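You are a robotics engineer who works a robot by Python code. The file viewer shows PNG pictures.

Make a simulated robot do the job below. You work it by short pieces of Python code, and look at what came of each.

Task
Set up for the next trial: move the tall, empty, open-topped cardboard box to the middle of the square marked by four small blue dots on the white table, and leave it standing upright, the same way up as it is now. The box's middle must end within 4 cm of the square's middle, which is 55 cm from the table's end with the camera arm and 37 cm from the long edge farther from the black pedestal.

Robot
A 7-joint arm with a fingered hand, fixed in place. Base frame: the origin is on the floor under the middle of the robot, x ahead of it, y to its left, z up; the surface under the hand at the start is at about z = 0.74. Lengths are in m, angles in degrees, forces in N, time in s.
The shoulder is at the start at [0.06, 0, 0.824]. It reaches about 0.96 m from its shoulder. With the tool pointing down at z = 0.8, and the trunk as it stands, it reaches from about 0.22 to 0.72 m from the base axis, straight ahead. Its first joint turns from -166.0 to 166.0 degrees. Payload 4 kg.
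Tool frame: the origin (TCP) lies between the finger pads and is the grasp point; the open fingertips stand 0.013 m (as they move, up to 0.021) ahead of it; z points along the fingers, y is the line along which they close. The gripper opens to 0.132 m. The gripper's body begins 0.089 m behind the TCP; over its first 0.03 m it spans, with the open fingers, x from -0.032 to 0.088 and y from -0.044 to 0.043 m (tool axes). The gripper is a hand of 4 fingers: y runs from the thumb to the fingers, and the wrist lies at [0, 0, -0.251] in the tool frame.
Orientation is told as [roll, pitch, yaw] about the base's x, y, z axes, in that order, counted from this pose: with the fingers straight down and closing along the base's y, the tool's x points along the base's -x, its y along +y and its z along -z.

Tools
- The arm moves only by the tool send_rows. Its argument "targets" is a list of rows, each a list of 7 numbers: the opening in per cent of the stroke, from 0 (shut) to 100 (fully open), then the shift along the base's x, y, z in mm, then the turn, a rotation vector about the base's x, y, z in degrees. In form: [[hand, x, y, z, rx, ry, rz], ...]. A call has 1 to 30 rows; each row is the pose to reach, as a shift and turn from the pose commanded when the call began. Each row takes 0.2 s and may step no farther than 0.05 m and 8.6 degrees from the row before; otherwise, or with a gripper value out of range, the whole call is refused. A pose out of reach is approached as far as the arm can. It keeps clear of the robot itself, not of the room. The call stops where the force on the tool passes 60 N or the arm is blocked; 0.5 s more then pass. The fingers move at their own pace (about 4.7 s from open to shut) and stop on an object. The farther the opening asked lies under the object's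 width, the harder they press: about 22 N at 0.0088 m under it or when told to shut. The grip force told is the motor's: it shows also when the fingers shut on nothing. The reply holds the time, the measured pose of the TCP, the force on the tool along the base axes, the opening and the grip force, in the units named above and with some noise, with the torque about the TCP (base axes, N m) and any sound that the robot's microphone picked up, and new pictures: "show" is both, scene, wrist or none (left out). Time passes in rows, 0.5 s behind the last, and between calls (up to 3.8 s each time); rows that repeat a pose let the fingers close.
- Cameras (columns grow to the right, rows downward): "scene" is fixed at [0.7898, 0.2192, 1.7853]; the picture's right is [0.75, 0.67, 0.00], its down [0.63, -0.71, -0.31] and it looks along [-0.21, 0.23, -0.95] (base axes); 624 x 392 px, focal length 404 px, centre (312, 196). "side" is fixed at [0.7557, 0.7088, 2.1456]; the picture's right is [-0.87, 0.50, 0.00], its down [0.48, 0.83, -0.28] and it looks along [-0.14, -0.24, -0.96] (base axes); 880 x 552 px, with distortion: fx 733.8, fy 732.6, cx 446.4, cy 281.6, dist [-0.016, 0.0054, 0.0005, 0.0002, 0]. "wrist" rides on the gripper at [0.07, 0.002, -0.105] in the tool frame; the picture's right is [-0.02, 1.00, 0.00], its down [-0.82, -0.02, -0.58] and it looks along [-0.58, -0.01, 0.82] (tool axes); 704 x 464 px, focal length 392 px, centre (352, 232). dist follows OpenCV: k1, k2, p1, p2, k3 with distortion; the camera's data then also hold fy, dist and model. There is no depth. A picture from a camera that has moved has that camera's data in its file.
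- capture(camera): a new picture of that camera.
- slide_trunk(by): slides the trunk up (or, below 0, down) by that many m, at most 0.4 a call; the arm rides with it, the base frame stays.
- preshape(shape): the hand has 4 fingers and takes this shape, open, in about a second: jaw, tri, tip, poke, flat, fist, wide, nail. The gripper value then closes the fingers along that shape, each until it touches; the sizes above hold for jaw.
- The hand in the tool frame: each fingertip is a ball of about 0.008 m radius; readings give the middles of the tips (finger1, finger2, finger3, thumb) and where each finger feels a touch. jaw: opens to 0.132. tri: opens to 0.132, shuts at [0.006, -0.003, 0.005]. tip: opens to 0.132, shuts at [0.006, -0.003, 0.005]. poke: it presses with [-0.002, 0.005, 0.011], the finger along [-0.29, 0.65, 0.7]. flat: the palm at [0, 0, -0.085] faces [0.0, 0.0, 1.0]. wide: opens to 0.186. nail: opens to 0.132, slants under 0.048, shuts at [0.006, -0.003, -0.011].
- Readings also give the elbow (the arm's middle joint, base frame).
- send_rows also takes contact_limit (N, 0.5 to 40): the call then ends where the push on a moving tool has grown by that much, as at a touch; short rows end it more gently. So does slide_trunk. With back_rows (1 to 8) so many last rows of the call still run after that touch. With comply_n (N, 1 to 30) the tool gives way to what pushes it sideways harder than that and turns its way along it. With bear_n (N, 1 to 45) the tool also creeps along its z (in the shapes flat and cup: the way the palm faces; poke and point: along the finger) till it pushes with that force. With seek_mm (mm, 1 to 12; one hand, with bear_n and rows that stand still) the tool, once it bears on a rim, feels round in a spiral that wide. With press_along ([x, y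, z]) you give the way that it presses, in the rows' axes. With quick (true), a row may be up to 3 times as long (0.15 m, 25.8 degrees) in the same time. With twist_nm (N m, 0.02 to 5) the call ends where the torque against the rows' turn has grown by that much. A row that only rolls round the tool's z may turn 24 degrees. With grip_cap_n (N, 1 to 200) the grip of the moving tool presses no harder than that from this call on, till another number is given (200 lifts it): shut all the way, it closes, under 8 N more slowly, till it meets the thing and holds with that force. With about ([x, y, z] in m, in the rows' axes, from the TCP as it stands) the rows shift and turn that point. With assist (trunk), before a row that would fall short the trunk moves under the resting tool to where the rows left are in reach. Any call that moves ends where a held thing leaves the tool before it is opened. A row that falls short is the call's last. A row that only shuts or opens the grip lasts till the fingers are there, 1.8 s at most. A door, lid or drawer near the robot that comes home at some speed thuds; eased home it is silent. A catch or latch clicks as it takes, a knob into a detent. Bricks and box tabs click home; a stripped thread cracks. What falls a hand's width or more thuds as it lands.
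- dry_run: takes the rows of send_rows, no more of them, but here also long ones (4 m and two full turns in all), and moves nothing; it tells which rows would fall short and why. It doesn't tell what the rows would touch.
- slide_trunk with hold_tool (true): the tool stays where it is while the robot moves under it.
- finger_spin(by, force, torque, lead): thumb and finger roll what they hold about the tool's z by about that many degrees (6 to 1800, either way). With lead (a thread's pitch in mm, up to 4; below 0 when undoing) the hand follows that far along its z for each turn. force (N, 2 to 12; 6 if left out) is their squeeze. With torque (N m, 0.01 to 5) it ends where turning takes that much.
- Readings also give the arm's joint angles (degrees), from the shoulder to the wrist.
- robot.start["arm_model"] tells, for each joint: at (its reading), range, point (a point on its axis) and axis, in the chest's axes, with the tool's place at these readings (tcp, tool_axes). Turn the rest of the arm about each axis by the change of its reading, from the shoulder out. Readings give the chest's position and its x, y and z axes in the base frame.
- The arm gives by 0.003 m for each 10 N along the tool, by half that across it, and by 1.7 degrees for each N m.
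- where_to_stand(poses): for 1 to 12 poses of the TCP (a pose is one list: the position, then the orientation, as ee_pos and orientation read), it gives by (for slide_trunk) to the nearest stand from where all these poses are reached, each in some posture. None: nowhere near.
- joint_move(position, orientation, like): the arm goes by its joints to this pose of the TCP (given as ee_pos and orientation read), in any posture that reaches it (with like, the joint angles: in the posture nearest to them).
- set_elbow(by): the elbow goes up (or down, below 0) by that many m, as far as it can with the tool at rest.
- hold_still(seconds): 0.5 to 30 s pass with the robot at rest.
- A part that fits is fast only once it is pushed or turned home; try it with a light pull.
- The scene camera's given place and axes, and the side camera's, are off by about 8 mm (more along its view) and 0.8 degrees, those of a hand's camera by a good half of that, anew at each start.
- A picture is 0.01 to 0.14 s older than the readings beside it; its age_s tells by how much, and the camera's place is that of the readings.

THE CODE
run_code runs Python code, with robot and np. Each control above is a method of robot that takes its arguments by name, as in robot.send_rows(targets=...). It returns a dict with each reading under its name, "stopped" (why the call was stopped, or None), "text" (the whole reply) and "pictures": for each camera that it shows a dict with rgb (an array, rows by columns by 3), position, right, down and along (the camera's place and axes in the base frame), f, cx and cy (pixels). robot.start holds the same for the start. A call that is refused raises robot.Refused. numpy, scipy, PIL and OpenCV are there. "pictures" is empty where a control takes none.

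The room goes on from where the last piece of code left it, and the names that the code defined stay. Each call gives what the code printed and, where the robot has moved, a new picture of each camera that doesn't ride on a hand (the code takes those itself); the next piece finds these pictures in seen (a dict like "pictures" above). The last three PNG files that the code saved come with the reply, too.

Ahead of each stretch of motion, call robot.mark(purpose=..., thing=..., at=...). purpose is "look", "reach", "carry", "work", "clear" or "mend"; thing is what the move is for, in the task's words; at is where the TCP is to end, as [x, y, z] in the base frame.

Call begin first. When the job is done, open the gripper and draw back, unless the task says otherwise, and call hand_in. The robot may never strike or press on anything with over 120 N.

Request:
begin()

```text
The code runs in /workdir/runs/start0.
t: 0.0
ee_pos: [0.3025, 0.4023, 1.0528]
orientation: [0.0, -0.1, 0.0]
force: [0.3, 0.0, -0.1]
torque: [0.01, 0.02, -0.01]
gripper_width: 0.1319
gripper_force: 0.1
shape: jaw
fingertips: [[0.018, 0.0742, 0.0051], [-0.0181, 0.0742, 0.0045], [-0.0179, -0.0735, 0.0051], [0.0184, -0.0742, 0.0048]]
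joint angles: [-53.1, 22.2, 10.7, 47.4, -4.3, 110.7, -28.5]
elbow: [0.158, 0.1412, 1.152]
trunk travel left (down, up): [-0.269, 0.321]
chest position: [0.0013, 0.0014, 0.823]
chest axes: [[1.0, 0.0004, -0.0001], [-0.0004, 1.0, -0.0001], [0.0001, 0.0001, 1.0]]
at 0 s; pictures: scene, side
```

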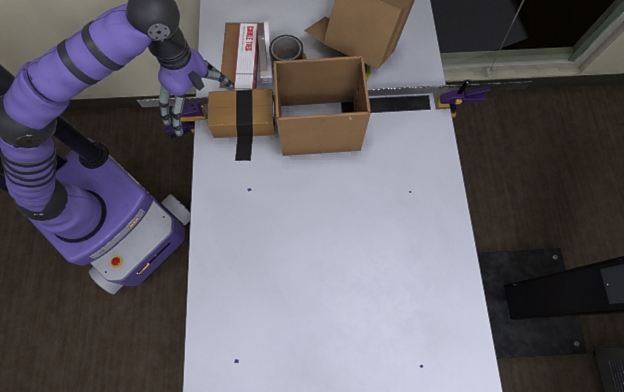

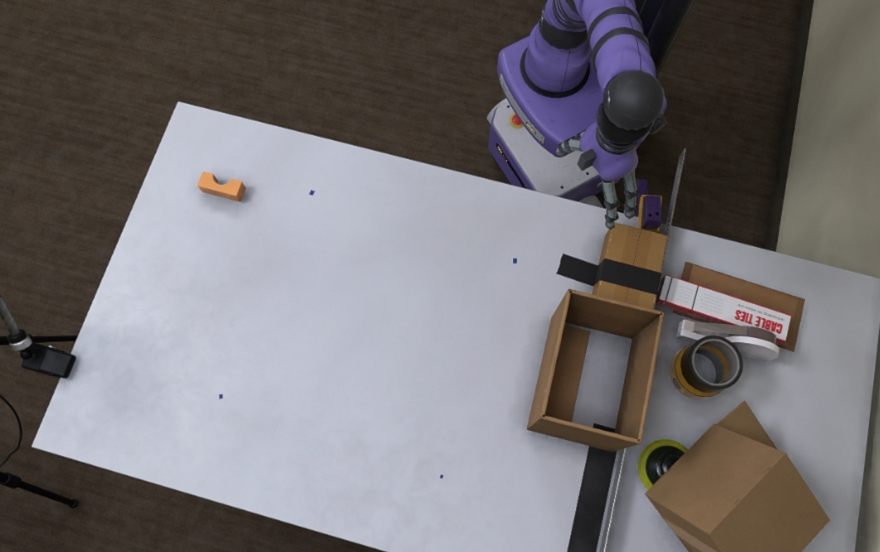

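```python
from PIL import Image
print(robot.start.keys())
for k,v in robot.start.items():
    if k not in('pictures','text'): print(k,v)
P={}
for c in ['scene','side','wrist']:
    r=robot.capture(camera=c)
    p=r['pictures'][c]; P[c]=p
    print(c,{k:v for k,v in p.items() if k!='rgb'})
def crop(p,box,s,name):
    im=Image.fromarray(np.asarray(p['rgb']).astype('uint8')).crop(box)
    im=im.resize((im.width*s,im.height*s),Image.BICUBIC); im.save(name)
crop(P['scene'],(190,0,450,200),5,'a.png')
crop(P['side'],(500,210,760,490),4,'b.png')
crop(P['wrist'],(0,0,704,464),1,'c.png')
```

```text
dict_keys(['stopped', 'text', 't', 'ee_pos', 'orientation', 'force', 'torque', 'gripper_width', 'gripper_force', 'shape', 'fingertips', 'joint angles', 'elbow', 'trunk travel left (down, up)', 'chest position', 'chest axes', 'pictures', 'arm_model'])
stopped None
t 0.0
ee_pos [0.3025, 0.4023, 1.0528]
orientation [0.0, -0.1, 0.0]
force [0.3, 0.0, -0.1]
torque [0.01, 0.02, -0.01]
gripper_width 0.1319
gripper_force 0.1
shape jaw
fingertips [[0.018, 0.0742, 0.0051], [-0.0181, 0.0742, 0.0045], [-0.0179, -0.0735, 0.0051], [0.0184, -0.0742, 0.0048]]
joint angles [-53.1, 22.2, 10.7, 47.4, -4.3, 110.7, -28.5]
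elbow [0.158, 0.1412, 1.152]
trunk travel left (down, up) [-0.269, 0.321]
chest position [0.0013, 0.0014, 0.823]
chest axes [[1.0, 0.0004, -0.0001], [-0.0004, 1.0, -0.0001], [0.0001, 0.0001, 1.0]]
arm_model {'at': [-53.09, 22.19, 10.71, 47.43, -4.3, 110.68, -28.52], 'range': [[-164.0, 164.0], [-84.0, 118.0], [-147.0, 147.0], [2.0, 147.0], [-164.0, 164.0], [-115.0, 115.0], [-172.0, 172.0]], 'point': [[0.0599, -0.0001, -0.1654], [0.0599, -0.0001, 0.0002], [0.085, 0.0334, 0.1029], [0.1586, 0.1429, 0.3286], [0.202, 0.2169, 0.4009], [0.3023, 0.4016, 0.4803], [0.3023, 0.4016, 0.4103]], 'axis': [[0.0001, 0.0001, -1.0], [-0.7995, 0.6006, 0.0], [0.2267, 0.3018, 0.926], [-0.889, 0.4525, 0.0701], [0.4464, 0.8221, 0.3533], [-0.8788, 0.4771, 0.0], [0.0, 0.0001, -1.0]], 'slides': [False, False, False, False, False, False, False], 'tcp': [0.3023, 0.4017, 0.2289], 'tool_axes': [[-1.0, -0.0004, 0.0], [-0.0004, 1.0, 0.0001], [0.0, 0.0001, -1.0]]}
scene {'position': array([0.7898, 0.2192, 1.7853]), 'right': array([0.7467, 0.6652, 0.    ]), 'down': array([ 0.6323, -0.7098, -0.3103]), 'along': array([-0.2064,  0.2317, -0.9506]), 'f': 404.2, 'cx': 312.0, 'cy': 196.0, 'age_s': 0.078}
side {'position': array([0.7557, 0.7088, 2.1456]), 'right': array([-0.8685,  0.4958,  0.    ]), 'down': array([ 0.4761,  0.8341, -0.2784]), 'along': array([-0.138 , -0.2418, -0.9605]), 'f': 733.8, 'cx': 446.4, 'cy': 281.6, 'fy': 732.6, 'dist': array([-0.016 ,  0.0054,  0.0005,  0.0002,  0.    ]), 'model': 'radial', 'age_s': 0.097}
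wrist {'position': array([0.2322, 0.4028, 1.1572]), 'right': array([ 2.340e-02,  9.997e-01, -6.000e-04]), 'down': array([ 0.8156, -0.0188,  0.5782]), 'along': array([ 0.578 , -0.014 , -0.8159]), 'f': 391.5, 'cx': 352.0, 'cy': 232.0, 'age_s': 0.028}
at 0 s; pictures: a.png, b.png, c.png
```

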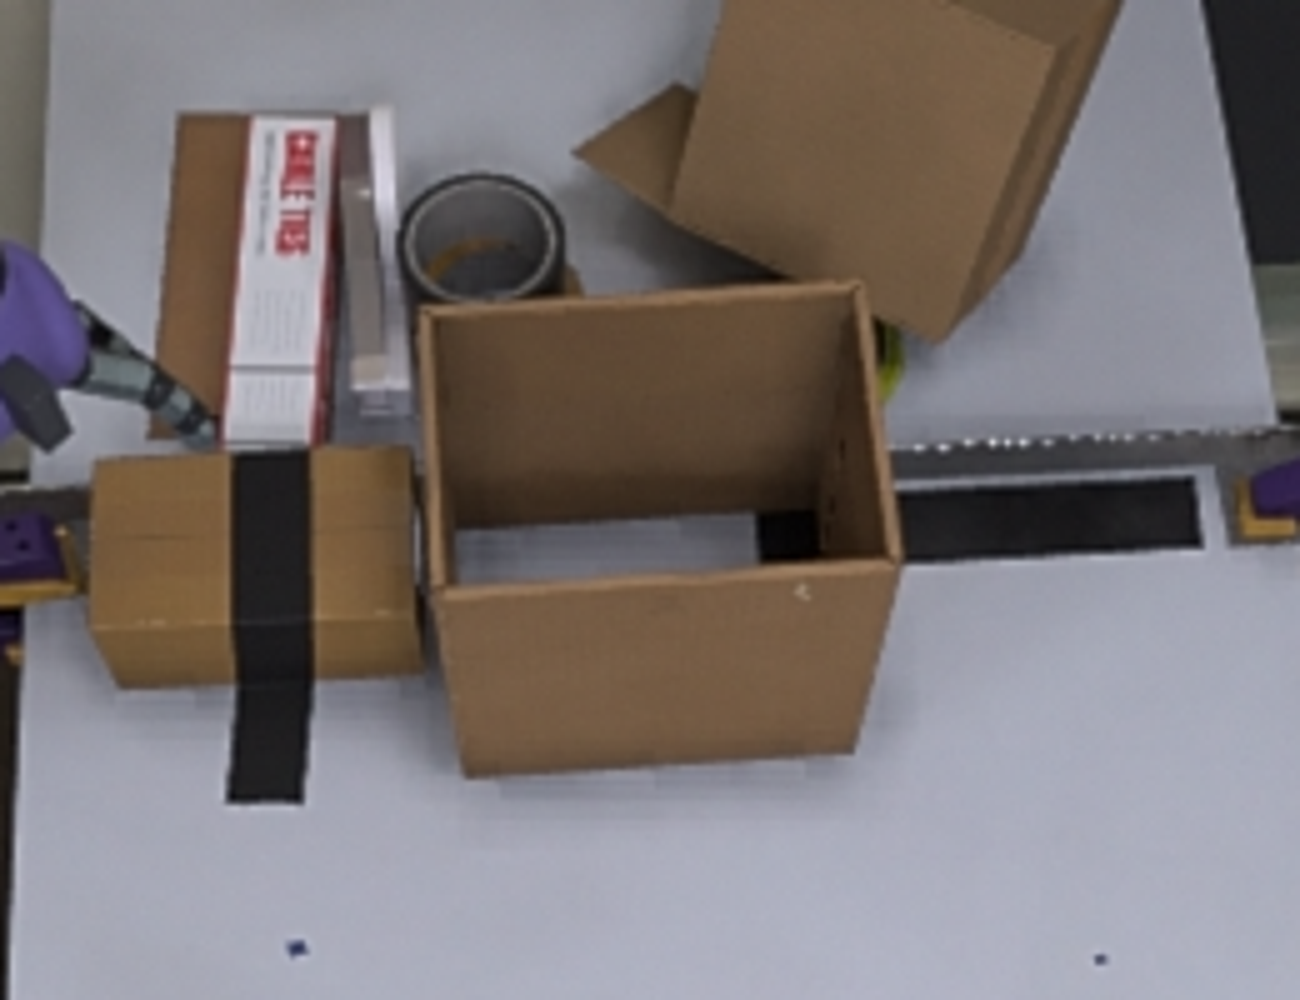

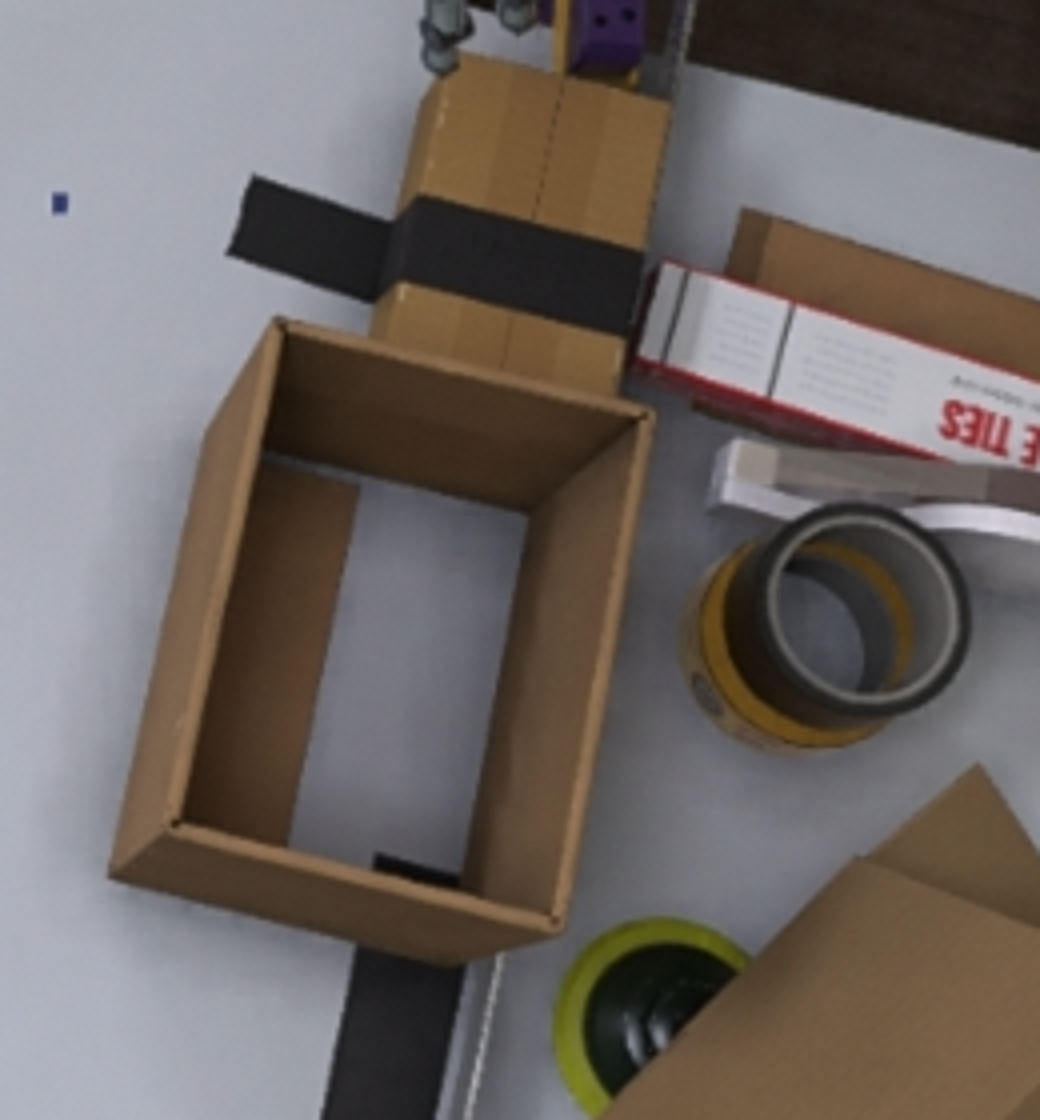

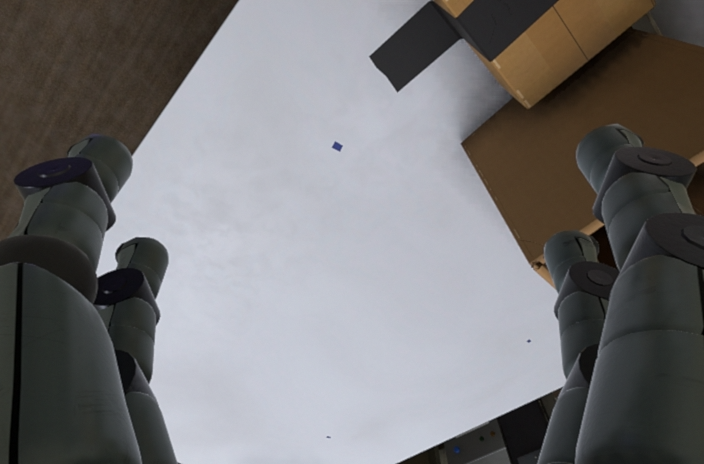

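```python
import cv2
def ray(p,uv):
    u,v=uv
    fx=p['f'];fy=p.get('fy',fx)
    if 'dist' in p:
        K=np.array([[fx,0,p['cx']],[0,fy,p['cy']],[0,0,1.]])
        x,y=cv2.undistortPoints(np.array([[[u,v]]],float),K,np.array(p['dist'],float))[0,0]
    else: x,y=(u-p['cx'])/fx,(v-p['cy'])/fy
    d=np.array(p['along'])+x*np.array(p['right'])+y*np.array(p['down'])
    return np.array(p['position']),d/np.linalg.norm(d)
def onz(p,uv,z):
    o,d=ray(p,uv);return o+d*(z-o[2])/d[2]
def tri(obs):
    A=np.zeros((3,3));b=np.zeros(3);R=[]
    for p,uv in obs:
        o,d=ray(p,uv);M=np.eye(3)-np.outer(d,d);A+=M;b+=M@o;R.append((o,M))
    x=np.linalg.solve(A,b)
    return x,[round(float(np.linalg.norm(M@(x-o))),4) for o,M in R]
def proj(p,X):
    d=np.array(X)-np.array(p['position'])
    x=d@p['right']/(d@p['along']);y=d@p['down']/(d@p['along'])
    if 'dist' in p:
        k1,k2,p1,p2,k3=p['dist'];r2=x*x+y*y;s=1+k1*r2+k2*r2*r2
        x,y=x*s+2*p1*x*y+p2*(r2+2*x*x),y*s+p1*(r2+2*y*y)+2*p2*x*y
    return np.array([p['cx']+p['f']*x,p['cy']+p.get('fy',p['f'])*y])
def dot(p,uv,r=6):
    im=np.asarray(p['rgb']).astype(float);u,v=uv
    g=im[v-r:v+r+1,u-r:u+r+1,:2].mean(2);w=np.clip(np.median(g)-g-12,0,None)
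    yy,xx=np.mgrid[v-r:v+r+1,u-r:u+r+1]
    return np.array([(w*xx).sum()/w.sum(),(w*yy).sum()/w.sum()])
D={'scene':[(249,189),(410,192),(421,366),(236,361)],'side':[(515,261),(441,476),(221,396),(312,192)],'wrist':[(337,146),(529,341),(328,437),None]}
DD={c:[None if u is None else dot(P[c],u) for u in D[c]] for c in D}
print(DD)
np.set_printoptions(precision=4,suppress=True)
for i in range(4):
    print(i,tri([(P[c],DD[c][i]) for c in DD if DD[c][i] is not None]),[onz(P[c],DD[c][i],.74) for c in DD if DD[c][i] is not None])
sc=lambda x,y:((x+.5)/5-.5+190,(y+.5)/5-.5)
sd=lambda x,y:((x+.5)/4-.5+500,(y+.5)/4-.5+210)
C={'nearfront':(sc(434,595),sd(276,318)),'nearback':(sc(420,307),sd(654,410)),'farback':(sc(862,282),sd(562,930)),'farfront':(sc(902,565),sd(170,830)),'bot nearfront':(sc(467,778),sd(204,436)),'bot farfront':(sc(853,752),sd(109,876))}
for k,(a,b) in C.items(): print(k,tri([(P['scene'],a),(P['side'],b)]))
print(onz(P['wrist'],(461,144),.74))
crop(P['wrist'],(400,0,704,330),3,'c.png')
```

```text
{'scene': [array([248.93457383, 189.21068427]), array([409.67810458, 191.45588235]), array([421.01564246, 365.76815642]), array([236.11367492, 360.74618256])], 'side': [array([514.49775281, 260.37865169]), array([441.17637271, 476.12368275]), array([220.44502962, 395.99045425]), array([311.45096004, 192.27270368])], 'wrist': [array([336.87928601, 146.07222914]), array([528.46569343, 340.63649635]), array([328.0021978 , 436.69120879]), None]}
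0 (array([0.413 , 0.3792, 0.7246]), [0.0039, 0.0042, 0.0022]) [array([0.421 , 0.3738, 0.74  ]), array([0.4127, 0.3842, 0.74  ]), array([0.4084, 0.3813, 0.74  ])]
1 (array([0.751 , 0.6729, 0.7357]), [0.0094, 0.0044, 0.0061]) [array([0.7533, 0.6611, 0.74  ]), array([0.7485, 0.6766, 0.74  ]), array([0.7507, 0.6773, 0.74  ])]
2 (array([1.0426, 0.3336, 0.7397]), [0.0051, 0.0049, 0.0023]) [array([1.0418, 0.3285, 0.74  ]), array([1.0418, 0.3387, 0.74  ]), array([1.047 , 0.3337, 0.74  ])]
3 (array([0.7007, 0.0379, 0.7158]), [0.0009, 0.0009]) [array([0.7035, 0.0421, 0.74  ]), array([0.7007, 0.049 , 0.74  ])]
nearfront (array([0.4055, 0.5183, 0.9213]), [0.0029, 0.0029])
nearback (array([0.2861, 0.6337, 0.9187]), [0.0036, 0.0036])
farback (array([0.4424, 0.7966, 0.9154]), [0.0036, 0.0036])
farfront (array([0.5615, 0.6819, 0.9186]), [0.0037, 0.0037])
bot nearfront (array([0.4076, 0.5187, 0.7068]), [0.0023, 0.0023])
bot farfront (array([0.5636, 0.681 , 0.7057]), [0.0029, 0.0029])
[0.4091 0.5212 0.74  ]
at 0 s; pictures: c.png
```

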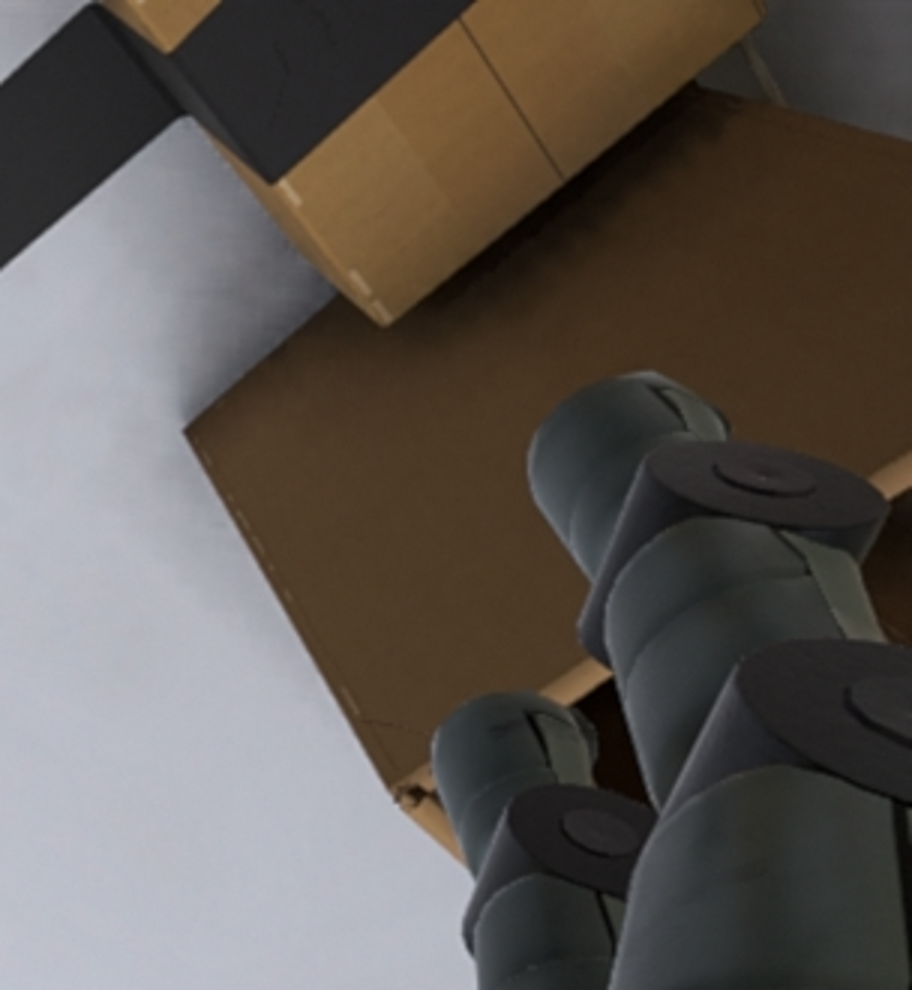

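```python
from scipy.optimize import least_squares
from scipy.spatial.transform import Rotation as Rot
wr=lambda x,y:((x+.5)/3-.5+400,(y+.5)/3-.5)
def adj(p,d):
    q=dict(p);R=Rot.from_rotvec(d[3:6]).as_matrix()
    q['position']=np.array(p['position'])+d[:3]
    for k in('right','down','along'): q[k]=R@np.array(p[k])
    return q
def corner(b,su,sn,top,zt):
    cx,cy,a,L,W,H=b
    u=np.array([np.cos(a),np.sin(a),0]);n=np.array([np.sin(a),-np.cos(a),0])
    return np.array([cx,cy,zt+H*top])+su*L/2*u+sn*W/2*n
keys={'nearfront':(-1,1,1),'nearback':(-1,-1,1),'farback':(1,-1,1),'farfront':(1,1,1),'bot nearfront':(-1,1,0),'bot farfront':(1,1,0)}
tape=[{'scene':sc(226,803),'side':sd(253,174),'wrist':(369,56)},{'scene':sc(304,803),'side':sd(226,253),'wrist':(397,92)}]
cams=['scene','side','wrist']
def res(x):
    Q={c:adj(P[c],x[6*i:6*i+6]) for i,c in enumerate(cams)}
    zt=x[18];b=x[19:25];dots=x[25:33].reshape(4,2);tp=x[33:37].reshape(2,2)
    r=[]
    for i,c in enumerate(cams):
        s=.55 if c=='wrist' else 1
        r+=list(x[6*i:6*i+3]/(.007*s))+list(x[6*i+3:6*i+6]/np.radians(.6*s))
        for j in range(4):
            if DD[c][j] is not None: r+=list((proj(Q[c],[*dots[j],zt])-DD[c][j])/.4)
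        for j in range(2): r+=list((proj(Q[c],[*tp[j],zt])-tape[j][c])/.8)
    r.append((zt-.74)/.006)
    for k,(a,bb) in C.items():
        X=corner(b,*keys[k],zt)
        r+=list((proj(Q['scene'],X)-a)/.8)+list((proj(Q['side'],X)-bb)/.8)
    r+=list((proj(Q['wrist'],corner(b,-1,1,0,zt))-wr(185,431))/1)
    r+=list((proj(Q['wrist'],corner(b,-1,1,1,zt))-wr(390,797))/2)
    return np.array(r)
x0=np.r_[np.zeros(18),.74,.424,.657,.81,.225,.165,.21,.413,.379,.751,.673,1.04,.334,.70,.04,.35,.42,.38,.45]
S=least_squares(res,x0,x_scale=.01);x=S.x
print(S.cost,len(S.fun));print(x[:18].reshape(3,6));print('zt',x[18],'box',x[19:25],np.degrees(x[21]));dots=x[25:33].reshape(4,2);print(dots,dots.mean(0))
print(np.sqrt(np.diag(np.linalg.inv(S.jac.T@S.jac)))[18:33])
Q={c:adj(P[c],x[6*i:6*i+6]) for i,c in enumerate(cams)};zt=x[18];B=x[19:25].copy();CAL=x[:18].reshape(3,6).copy();goal=dots.mean(0)
c1=onz(Q['side'],(178,101),zt);c2=onz(Q['side'],(32,446),zt);e=onz(Q['side'],(500,182),zt)
def dist(p,a,b): 
    d=(b-a)[:2]/np.linalg.norm((b-a)[:2]);v=p-a[:2];return abs(d[0]*v[1]-d[1]*v[0])
print('from end',dist(goal,c1,c2),'from long edge',dist(goal,c1,e),'table dir',np.degrees(np.arctan2(*(c2-c1)[1::-1])))
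R0=np.diag([-1.,1,-1])
def Rtool(yaw,tilt): return Rot.from_euler('z',yaw,degrees=True)*Rot.from_euler('y',-tilt,degrees=True)
def gpose(c,a,tilt,off,z):
    u=np.array([np.cos(a),np.sin(a)]);n=np.array([np.sin(a),-np.cos(a)])
    p=np.array(c)+n*(B[4]/2-.003)-off*u
    return [*p,z,*Rtool(np.degrees(a),tilt).as_euler('xyz',degrees=True)]
zg=zt+B[5]-.03
for tilt in(15,20):
  for ag in (41,30):
    ps=[gpose(B[:2],B[2],tilt,.015,zg+.07),gpose(B[:2],B[2],tilt,.015,zg),gpose(goal,np.radians(ag),tilt,.015,zg+.04),gpose(goal,np.radians(ag),tilt,.015,zg)]
    ps=[[float(v) for v in p] for p in ps]
    print(tilt,ag,np.array(ps)[[1,3]],robot.where_to_stand(poses=ps)['text'])
```

```text
4.899390834335307 81
[[-0.003   0.0004  0.0103  0.0065  0.008   0.0018]
 [ 0.0018 -0.0026 -0.0037 -0.0008  0.0067 -0.0021]
 [ 0.0004  0.0007 -0.0031 -0.0016  0.0024  0.0016]]
zt 0.7425944878780927 box [0.4237 0.655  0.8035 0.2206 0.1613 0.2085] 46.038169917164154
[[0.4053 0.382 ]
 [0.7408 0.6732]
 [1.0319 0.3365]
 [0.6919 0.0479]] [0.7175 0.3599]
[0.0044 0.0035 0.0036 0.0057 0.0014 0.0013 0.0022 0.0034 0.0036 0.004
 0.0041 0.0049 0.0046 0.0041 0.0046]
from end 0.5463598362860824 from long edge 0.3638489774002545 table dir 44.87764213647355
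15 41 [[  0.4691   0.5903   0.9211  -0.     -15.      46.0382]
 [  0.7571   0.2914   0.9211   0.     -15.      41.    ]] by: None
15 30 [[  0.4691   0.5903   0.9211  -0.     -15.      46.0382]
 [  0.7433   0.2851   0.9211   0.     -15.      30.    ]] by: None
20 41 [[  0.4691   0.5903   0.9211  -0.     -20.      46.0382]
 [  0.7571   0.2914   0.9211  -0.     -20.      41.    ]] by: None
20 30 [[  0.4691   0.5903   0.9211  -0.     -20.      46.0382]
 [  0.7433   0.2851   0.9211   0.     -20.      30.    ]] by: 0.3
at 0 s; pictures: scene, side
```

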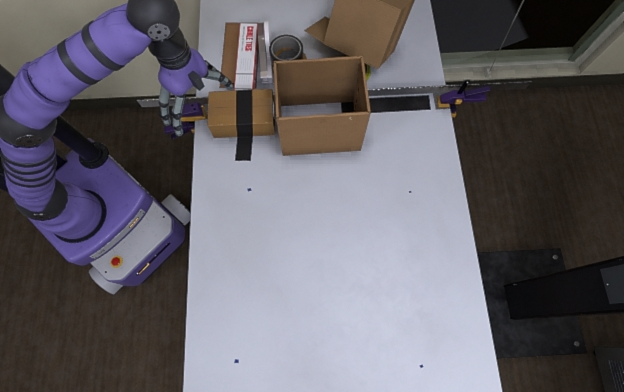

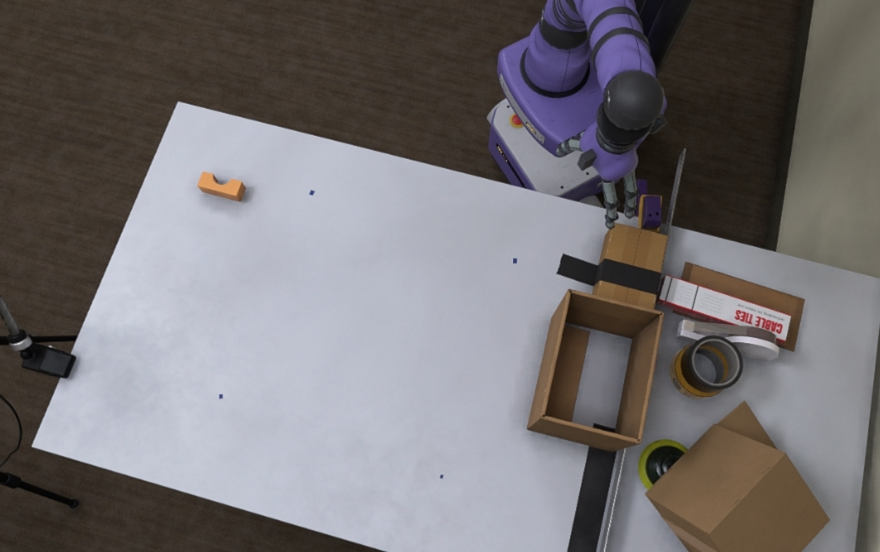

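```python
goal=np.array([0.719,0.362])
def wristd(p):
    R=Rot.from_euler('xyz',p[3:],degrees=True).as_matrix()@R0
    w=np.array(p[:3])-.251*R[:,2];return round(float(np.linalg.norm(w[:2]-[.061,.001])),3),round(float(w[2]),3)
for tilt in(20,25,30):
 for off in(.015,.03):
  for ag in (41,33,25):
    ps=[gpose(B[:2],B[2],tilt,off,zg+.06),gpose(B[:2],B[2],tilt,off,zg),gpose(goal,np.radians(ag),tilt,off,zg+.04),gpose(goal,np.radians(ag),tilt,off,zg)]
    ps=[[float(v) for v in p] for p in ps]
    print(tilt,off,ag,wristd(ps[1]),wristd(ps[3]),robot.where_to_stand(poses=ps)['text'])
crop(P['scene'],(130,20,250,150),8,'a.png')
crop(P['side'],(540,90,680,240),7,'b.png')
```

```text
20 0.015 41 (0.632, 1.157) (0.675, 1.157) by: None
20 0.015 33 (0.632, 1.157) (0.661, 1.157) by: 0.3
20 0.015 25 (0.632, 1.157) (0.649, 1.157) by: 0.3
20 0.03 41 (0.618, 1.157) (0.661, 1.157) by: 0.3
20 0.03 33 (0.618, 1.157) (0.646, 1.157) by: 0.3
20 0.03 25 (0.618, 1.157) (0.634, 1.157) by: 0.3
25 0.015 41 (0.612, 1.149) (0.657, 1.149) by: 0.3
25 0.015 33 (0.612, 1.149) (0.641, 1.149) by: 0.3
25 0.015 25 (0.612, 1.149) (0.628, 1.149) by: 0.3
25 0.03 41 (0.598, 1.149) (0.643, 1.149) by: 0.3
25 0.03 33 (0.598, 1.149) (0.627, 1.149) by: 0.3
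25 0.03 25 (0.598, 1.149) (0.614, 1.149) by: 0.3
30 0.015 41 (0.593, 1.138) (0.639, 1.138) by: 0.3
30 0.015 33 (0.593, 1.138) (0.622, 1.138) by: 0.3
30 0.015 25 (0.593, 1.138) (0.609, 1.138) by: 0.3
30 0.03 41 (0.579, 1.138) (0.625, 1.138) by: 0.3
30 0.03 33 (0.579, 1.138) (0.608, 1.138) by: 0.3
30 0.03 25 (0.579, 1.138) (0.594, 1.138) by: 0.3
at 0 s; pictures: scene, side, a.png, b.png
```

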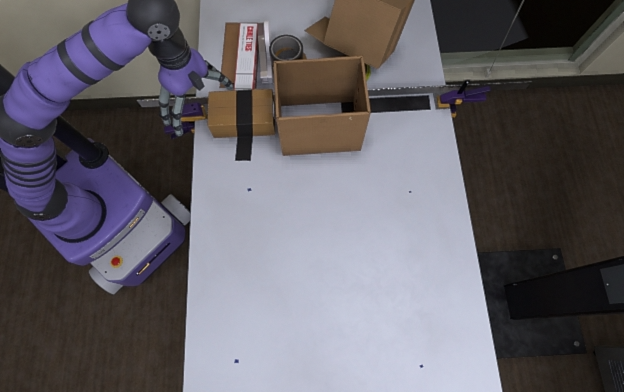

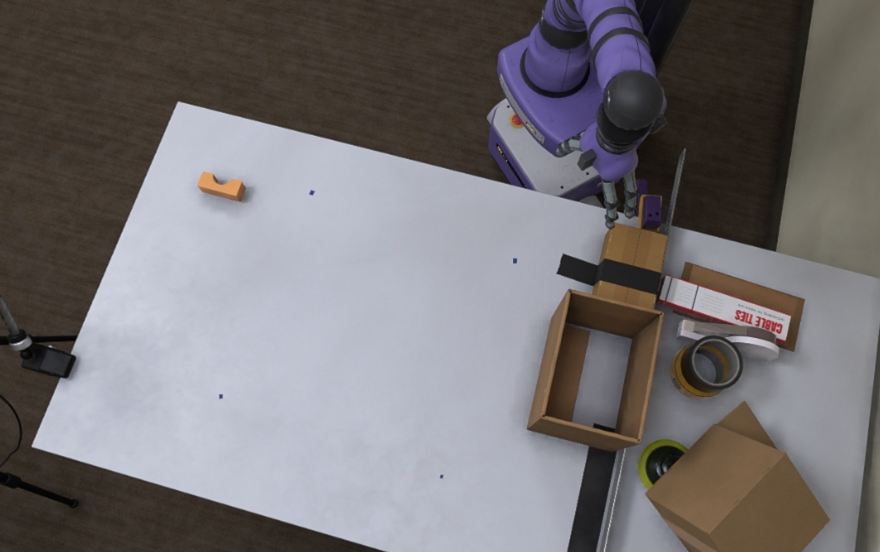

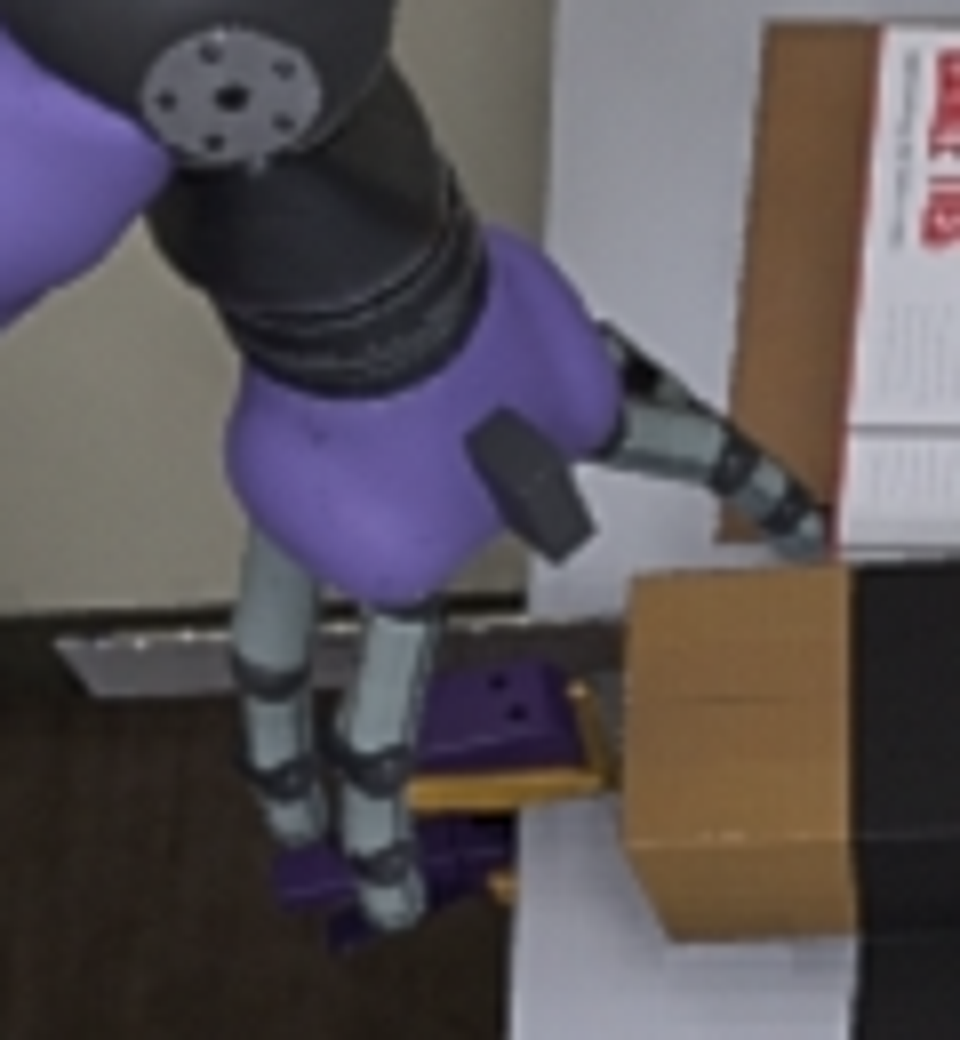

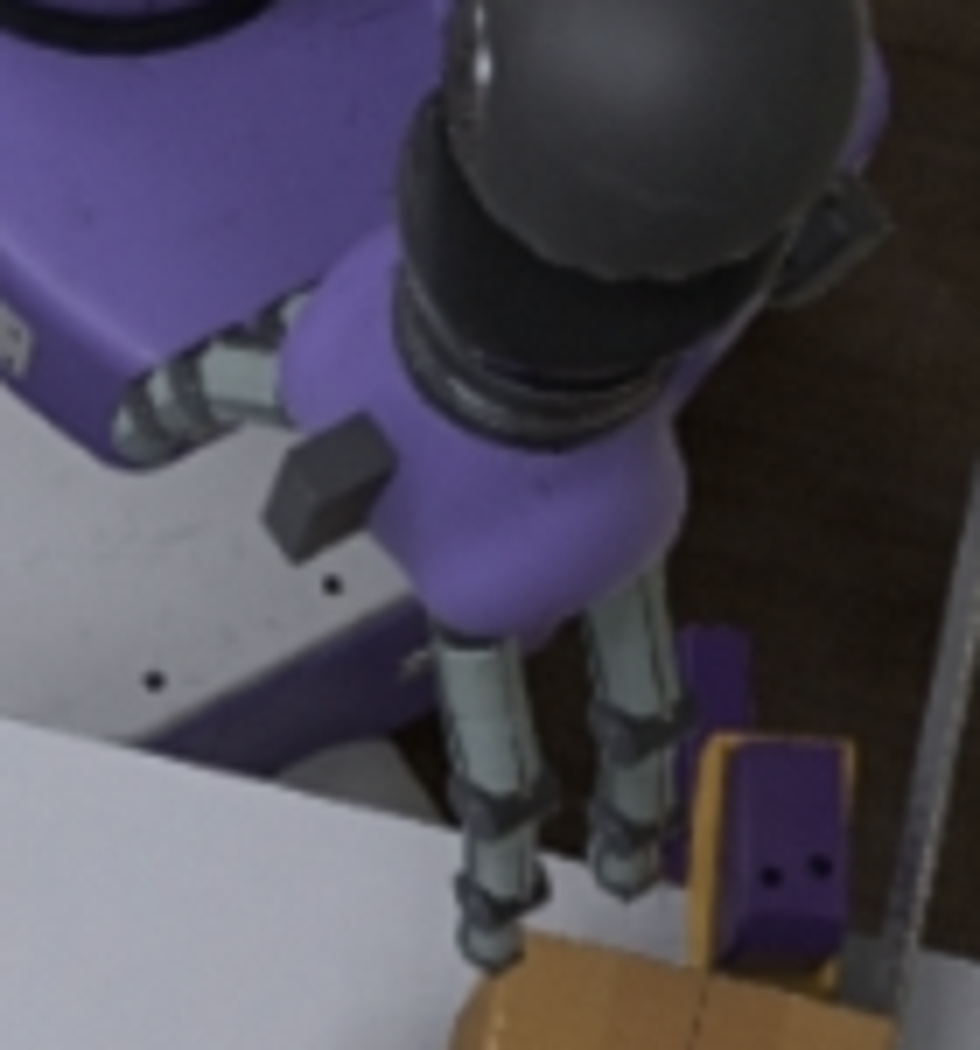

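```python
TILT=22;OFF=.015;zg=zt+B[5]-.033
G=np.array(gpose(B[:2],B[2],TILT,OFF,zg));RG=Rtool(np.degrees(B[2]),TILT)
pre=G[:3]+[0,0,.07]
robot.mark(purpose='reach',thing='tall open-topped cardboard box',at=[float(v) for v in G[:3]])
r=robot.slide_trunk(by=0.29,hold_tool=True);print(r['text'])
cp=np.array(r['ee_pos']);cR=Rot.from_euler('xyz',r['orientation'],degrees=True)
def mk(poses):
    return [[float(g),*[float(v) for v in (np.array(p)-cp)*1000],*[float(v) for v in (R*cR.inv()).as_rotvec(degrees=True)]] for g,p,R in poses]
def bez(pts,s):
    pts=[np.array(p,float) for p in pts]
    while len(pts)>1: pts=[a*(1-s)+b*s for a,b in zip(pts,pts[1:])]
    return pts[0]
def slerp(a,b,s): return Rot.from_rotvec((b*a.inv()).as_rotvec()*s)*a
ease=lambda t:t*t*(3-2*t)
N=14
poses=[(100-62*(i/N),bez([cp,[pre[0],pre[1],cp[2]],pre],ease(i/N)),slerp(cR,RG,ease(i/N))) for i in range(1,N+1)]
d=robot.dry_run(targets=mk(poses));print(d)
```

```text
t: 4.8
ee_pos: [0.3026, 0.4003, 1.0515]
orientation: [0.0, -0.1, -0.1]
force: [0.0, -0.7, -0.3]
torque: [0.02, 0.01, -0.03]
gripper_width: 0.1319
gripper_force: 0.0
shape: jaw
fingertips: [[0.018, 0.0742, 0.0051], [-0.0181, 0.0742, 0.0045], [-0.0179, -0.0735, 0.0051], [0.0184, -0.0742, 0.0048]]
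joint angles: [-51.3, 21.3, 9.7, 100.3, -4.1, 58.8, -27.6]
elbow: [0.1596, 0.1371, 1.4433]
trunk travel left (down, up): [-0.559, 0.031]
chest position: [-0.0002, 0.0007, 1.1104]
chest axes: [[1.0, -0.0022, -0.0004], [0.0022, 1.0, -0.0001], [0.0004, 0.0001, 1.0]]
{'stopped': None, 'text': 'every row is in reach\nfingertips at the last pose, as now bent (base frame): [[0.405, 0.632, 0.977], [0.428, 0.656, 0.991], [0.535, 0.554, 0.991], [0.512, 0.53, 0.978]]', 'every row is in reach': '', 'fingertips at the last pose, as now bent (base frame)': [[0.405, 0.632, 0.977], [0.428, 0.656, 0.991], [0.535, 0.554, 0.991], [0.512, 0.53, 0.978]], 'pictures': {}}
at 5 s; pictures: scene, side
```

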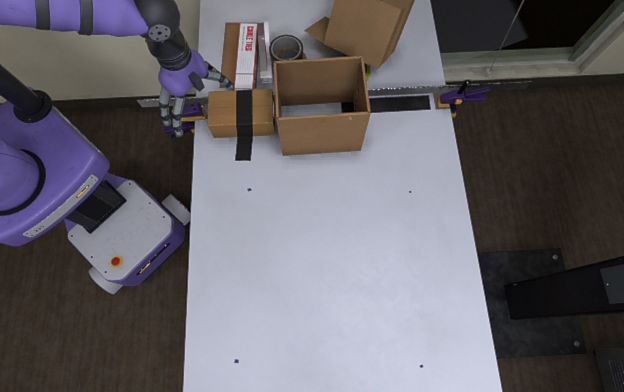

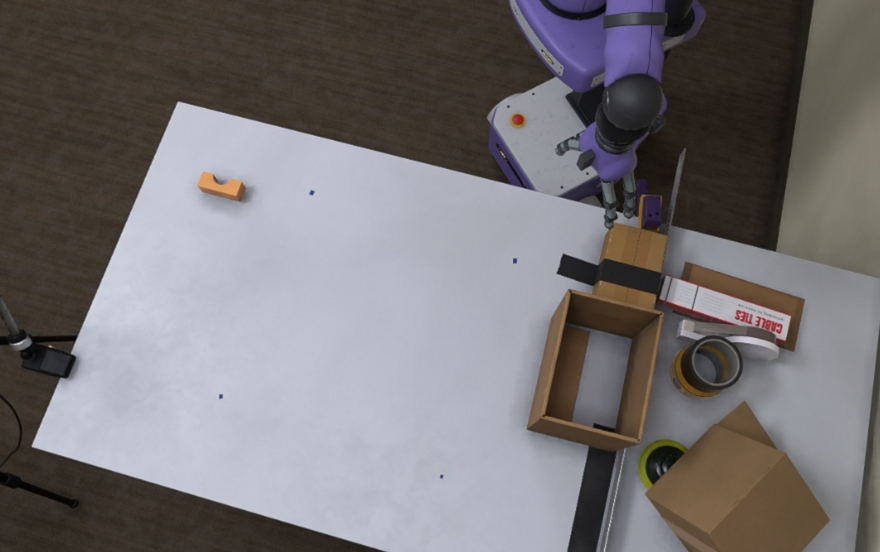

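```python
def go(poses,**k):
    global cp,cR
    r=robot.send_rows(targets=mk(poses),**k)
    if r['stopped'] is None: cp=np.array(poses[-1][1]);cR=poses[-1][2]
    else: cp=np.array(r['ee_pos']);cR=Rot.from_euler('xyz',r['orientation'],degrees=True)
    print(r['stopped']);print(r['text']);return r
r=go(poses,show='wrist')
print(pre,G)
def overlay(p,b,name,s=2,z0=None):
    im=cv2.resize(np.asarray(p['rgb']).astype('uint8'),None,fx=s,fy=s,interpolation=cv2.INTER_CUBIC)
    for top in(0,1):
        pts=[(proj(p,corner(b,su,sn,top,zt if z0 is None else z0))+.5)*s-.5 for su,sn in[(-1,1),(1,1),(1,-1),(-1,-1)]]
        cv2.polylines(im,[np.int32(np.round(pts))],True,(0,255,0) if top else (255,0,0),1)
    Image.fromarray(im).save(name)
W1=r['pictures']['wrist'];overlay(adj(W1,np.zeros(6)),B,'a.png')
```

```text
None
t: 8.1
ee_pos: [0.4685, 0.592, 0.9875]
orientation: [0.0, -21.9, 46.4]
force: [-0.2, -0.6, -0.1]
torque: [-0.01, 0.01, -0.02]
gripper_width: 0.0504
gripper_force: 0.1
shape: jaw
fingertips: [[0.0179, 0.0343, 0.0053], [-0.0187, 0.0342, 0.0047], [-0.0178, -0.0321, 0.0051], [0.0176, -0.033, 0.0044]]
joint angles: [-49.0, 51.2, 15.4, 62.8, -21.7, 46.9, -67.7]
elbow: [0.2573, 0.2398, 1.3158]
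joints allow a turn about the tool's z of: [280.0, -120.0]
trunk travel left (down, up): [-0.559, 0.031]
chest position: [-0.0002, 0.0008, 1.1104]
chest axes: [[1.0, 0.0003, -0.0001], [-0.0003, 1.0, -0.0002], [0.0001, 0.0002, 1.0]]
[0.4691 0.5903 0.9881] [  0.4691   0.5903   0.9181   0.     -22.      46.0382]
at 8 s; pictures: scene, side, a.png
```

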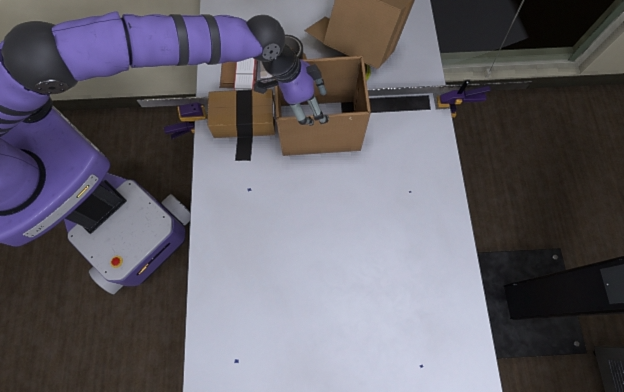

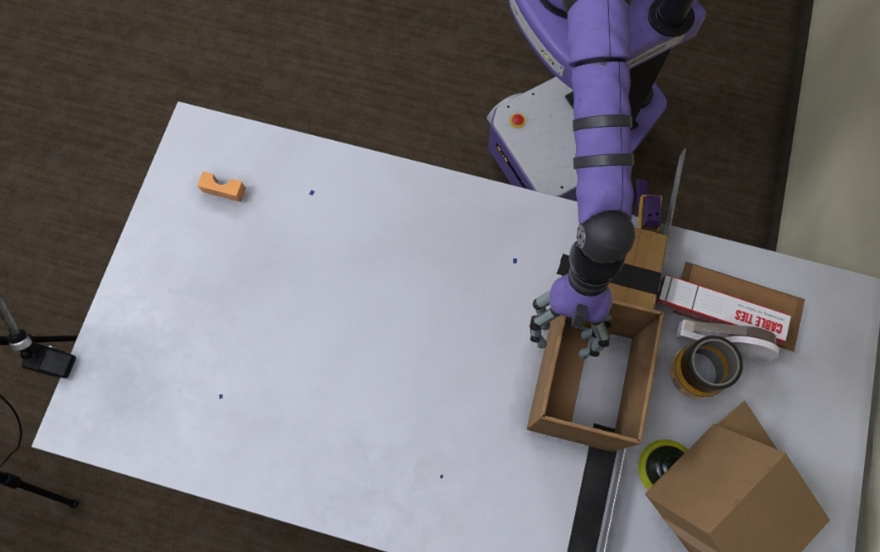

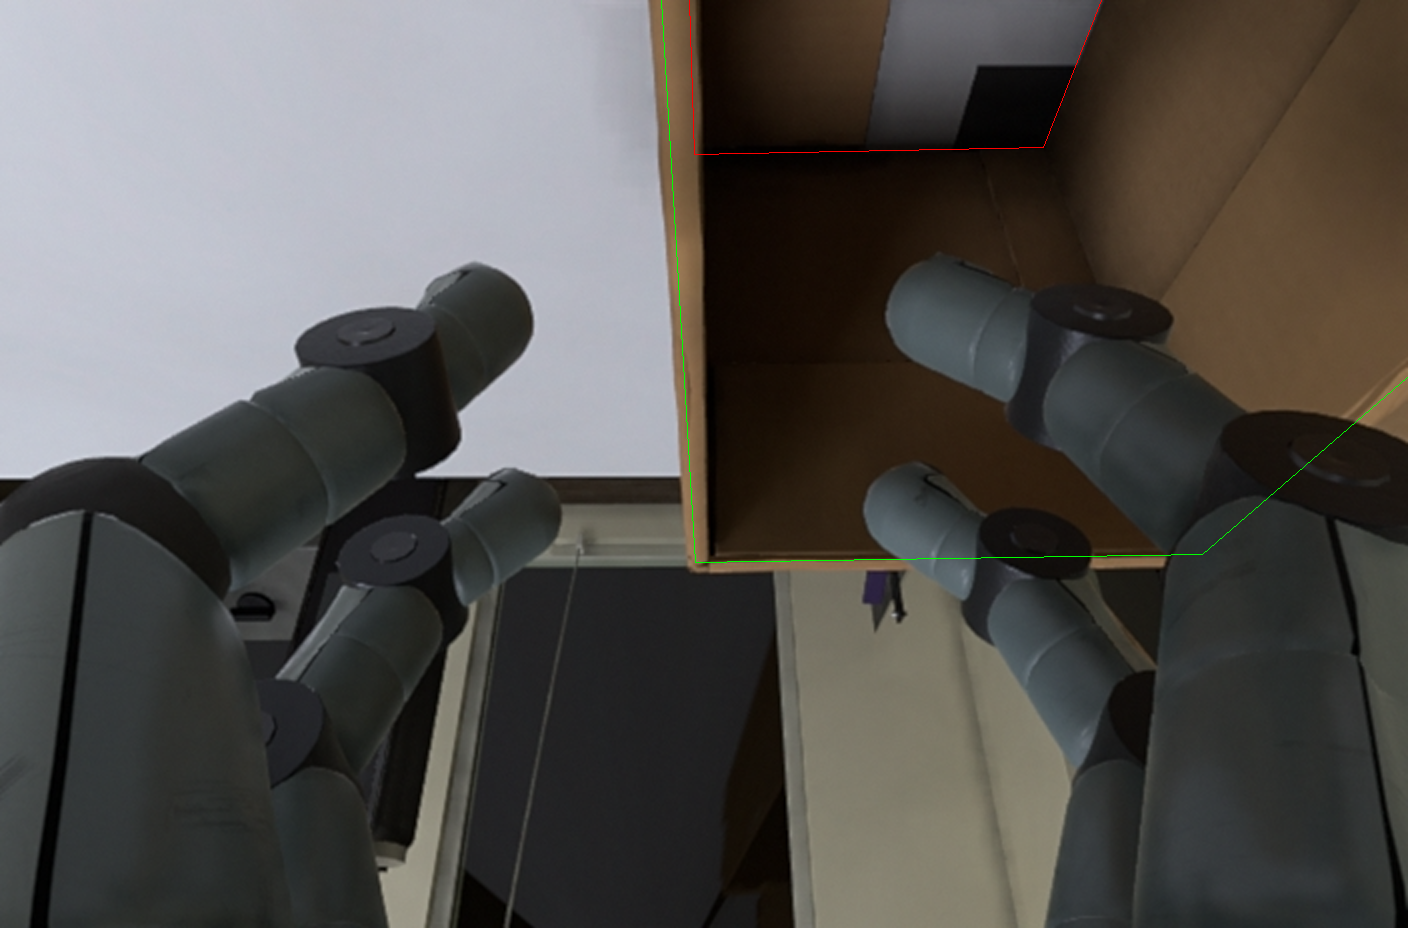

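```python
a=B[2];u=np.array([np.cos(a),np.sin(a),0]);n=np.array([np.sin(a),-np.cos(a),0])
ee=np.array(r['ee_pos'])
offs=[(onz(W1,uv,zt+B[5])-ee)@n for uv in[(672/2,10),(683/2,110),(696/2,260)]]
Rt=Rot.from_euler('xyz',r['orientation'],degrees=True).as_matrix()@R0
print(offs,[proj(W1,ee+Rt@np.array(f))*2 for f in r['fingertips']])
dn=float(np.clip(np.mean(offs[:2]),0,.005))
Gp=G[:3]+n*dn
N=7
poses=[(38-20*i/N,cp+(Gp-cp)*ease(i/N),RG) for i in range(1,N+1)]+[(0,Gp,RG)]
r=go(poses,show='wrist')
W2=r['pictures']['wrist'];overlay(W2,B,'a.png')
```

```text
[np.float64(0.003298922116874515), np.float64(0.003119924598469916), np.float64(0.0035694136074647226)] [array([925.245 , 305.9193]), array([897.1084, 497.768 ]), array([528.1509, 499.4678]), array([485.9193, 320.0728])]
None
t: 11.6
ee_pos: [0.473, 0.5897, 0.9184]
orientation: [0.0, -22.0, 46.2]
force: [0.4, 0.3, -0.2]
torque: [0.05, -0.01, 0.0]
gripper_width: 0.003
gripper_force: 22.1
shape: jaw
fingertips: [[0.0181, 0.0079, 0.005], [-0.0184, 0.0078, 0.0049], [-0.0177, -0.0086, 0.0035], [0.0183, -0.0089, 0.0037]]
touch: [[0.0177, 0.0025, 0.0052], [-0.0183, 0.0031, 0.0055], [-0.018, -0.0024, 0.0034], [0.0183, -0.0028, 0.0044]]
joint angles: [-49.4, 55.9, 13.7, 66.0, -23.4, 38.9, -65.6]
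elbow: [0.2636, 0.2548, 1.2883]
joints allow a turn about the tool's z of: [280.0, -120.0]
trunk travel left (down, up): [-0.559, 0.031]
chest position: [-0.0001, 0.0008, 1.1104]
chest axes: [[1.0, -0.0003, -0.0002], [0.0003, 1.0, -0.0002], [0.0002, 0.0002, 1.0]]
at 12 s; pictures: scene, side, a.png
```

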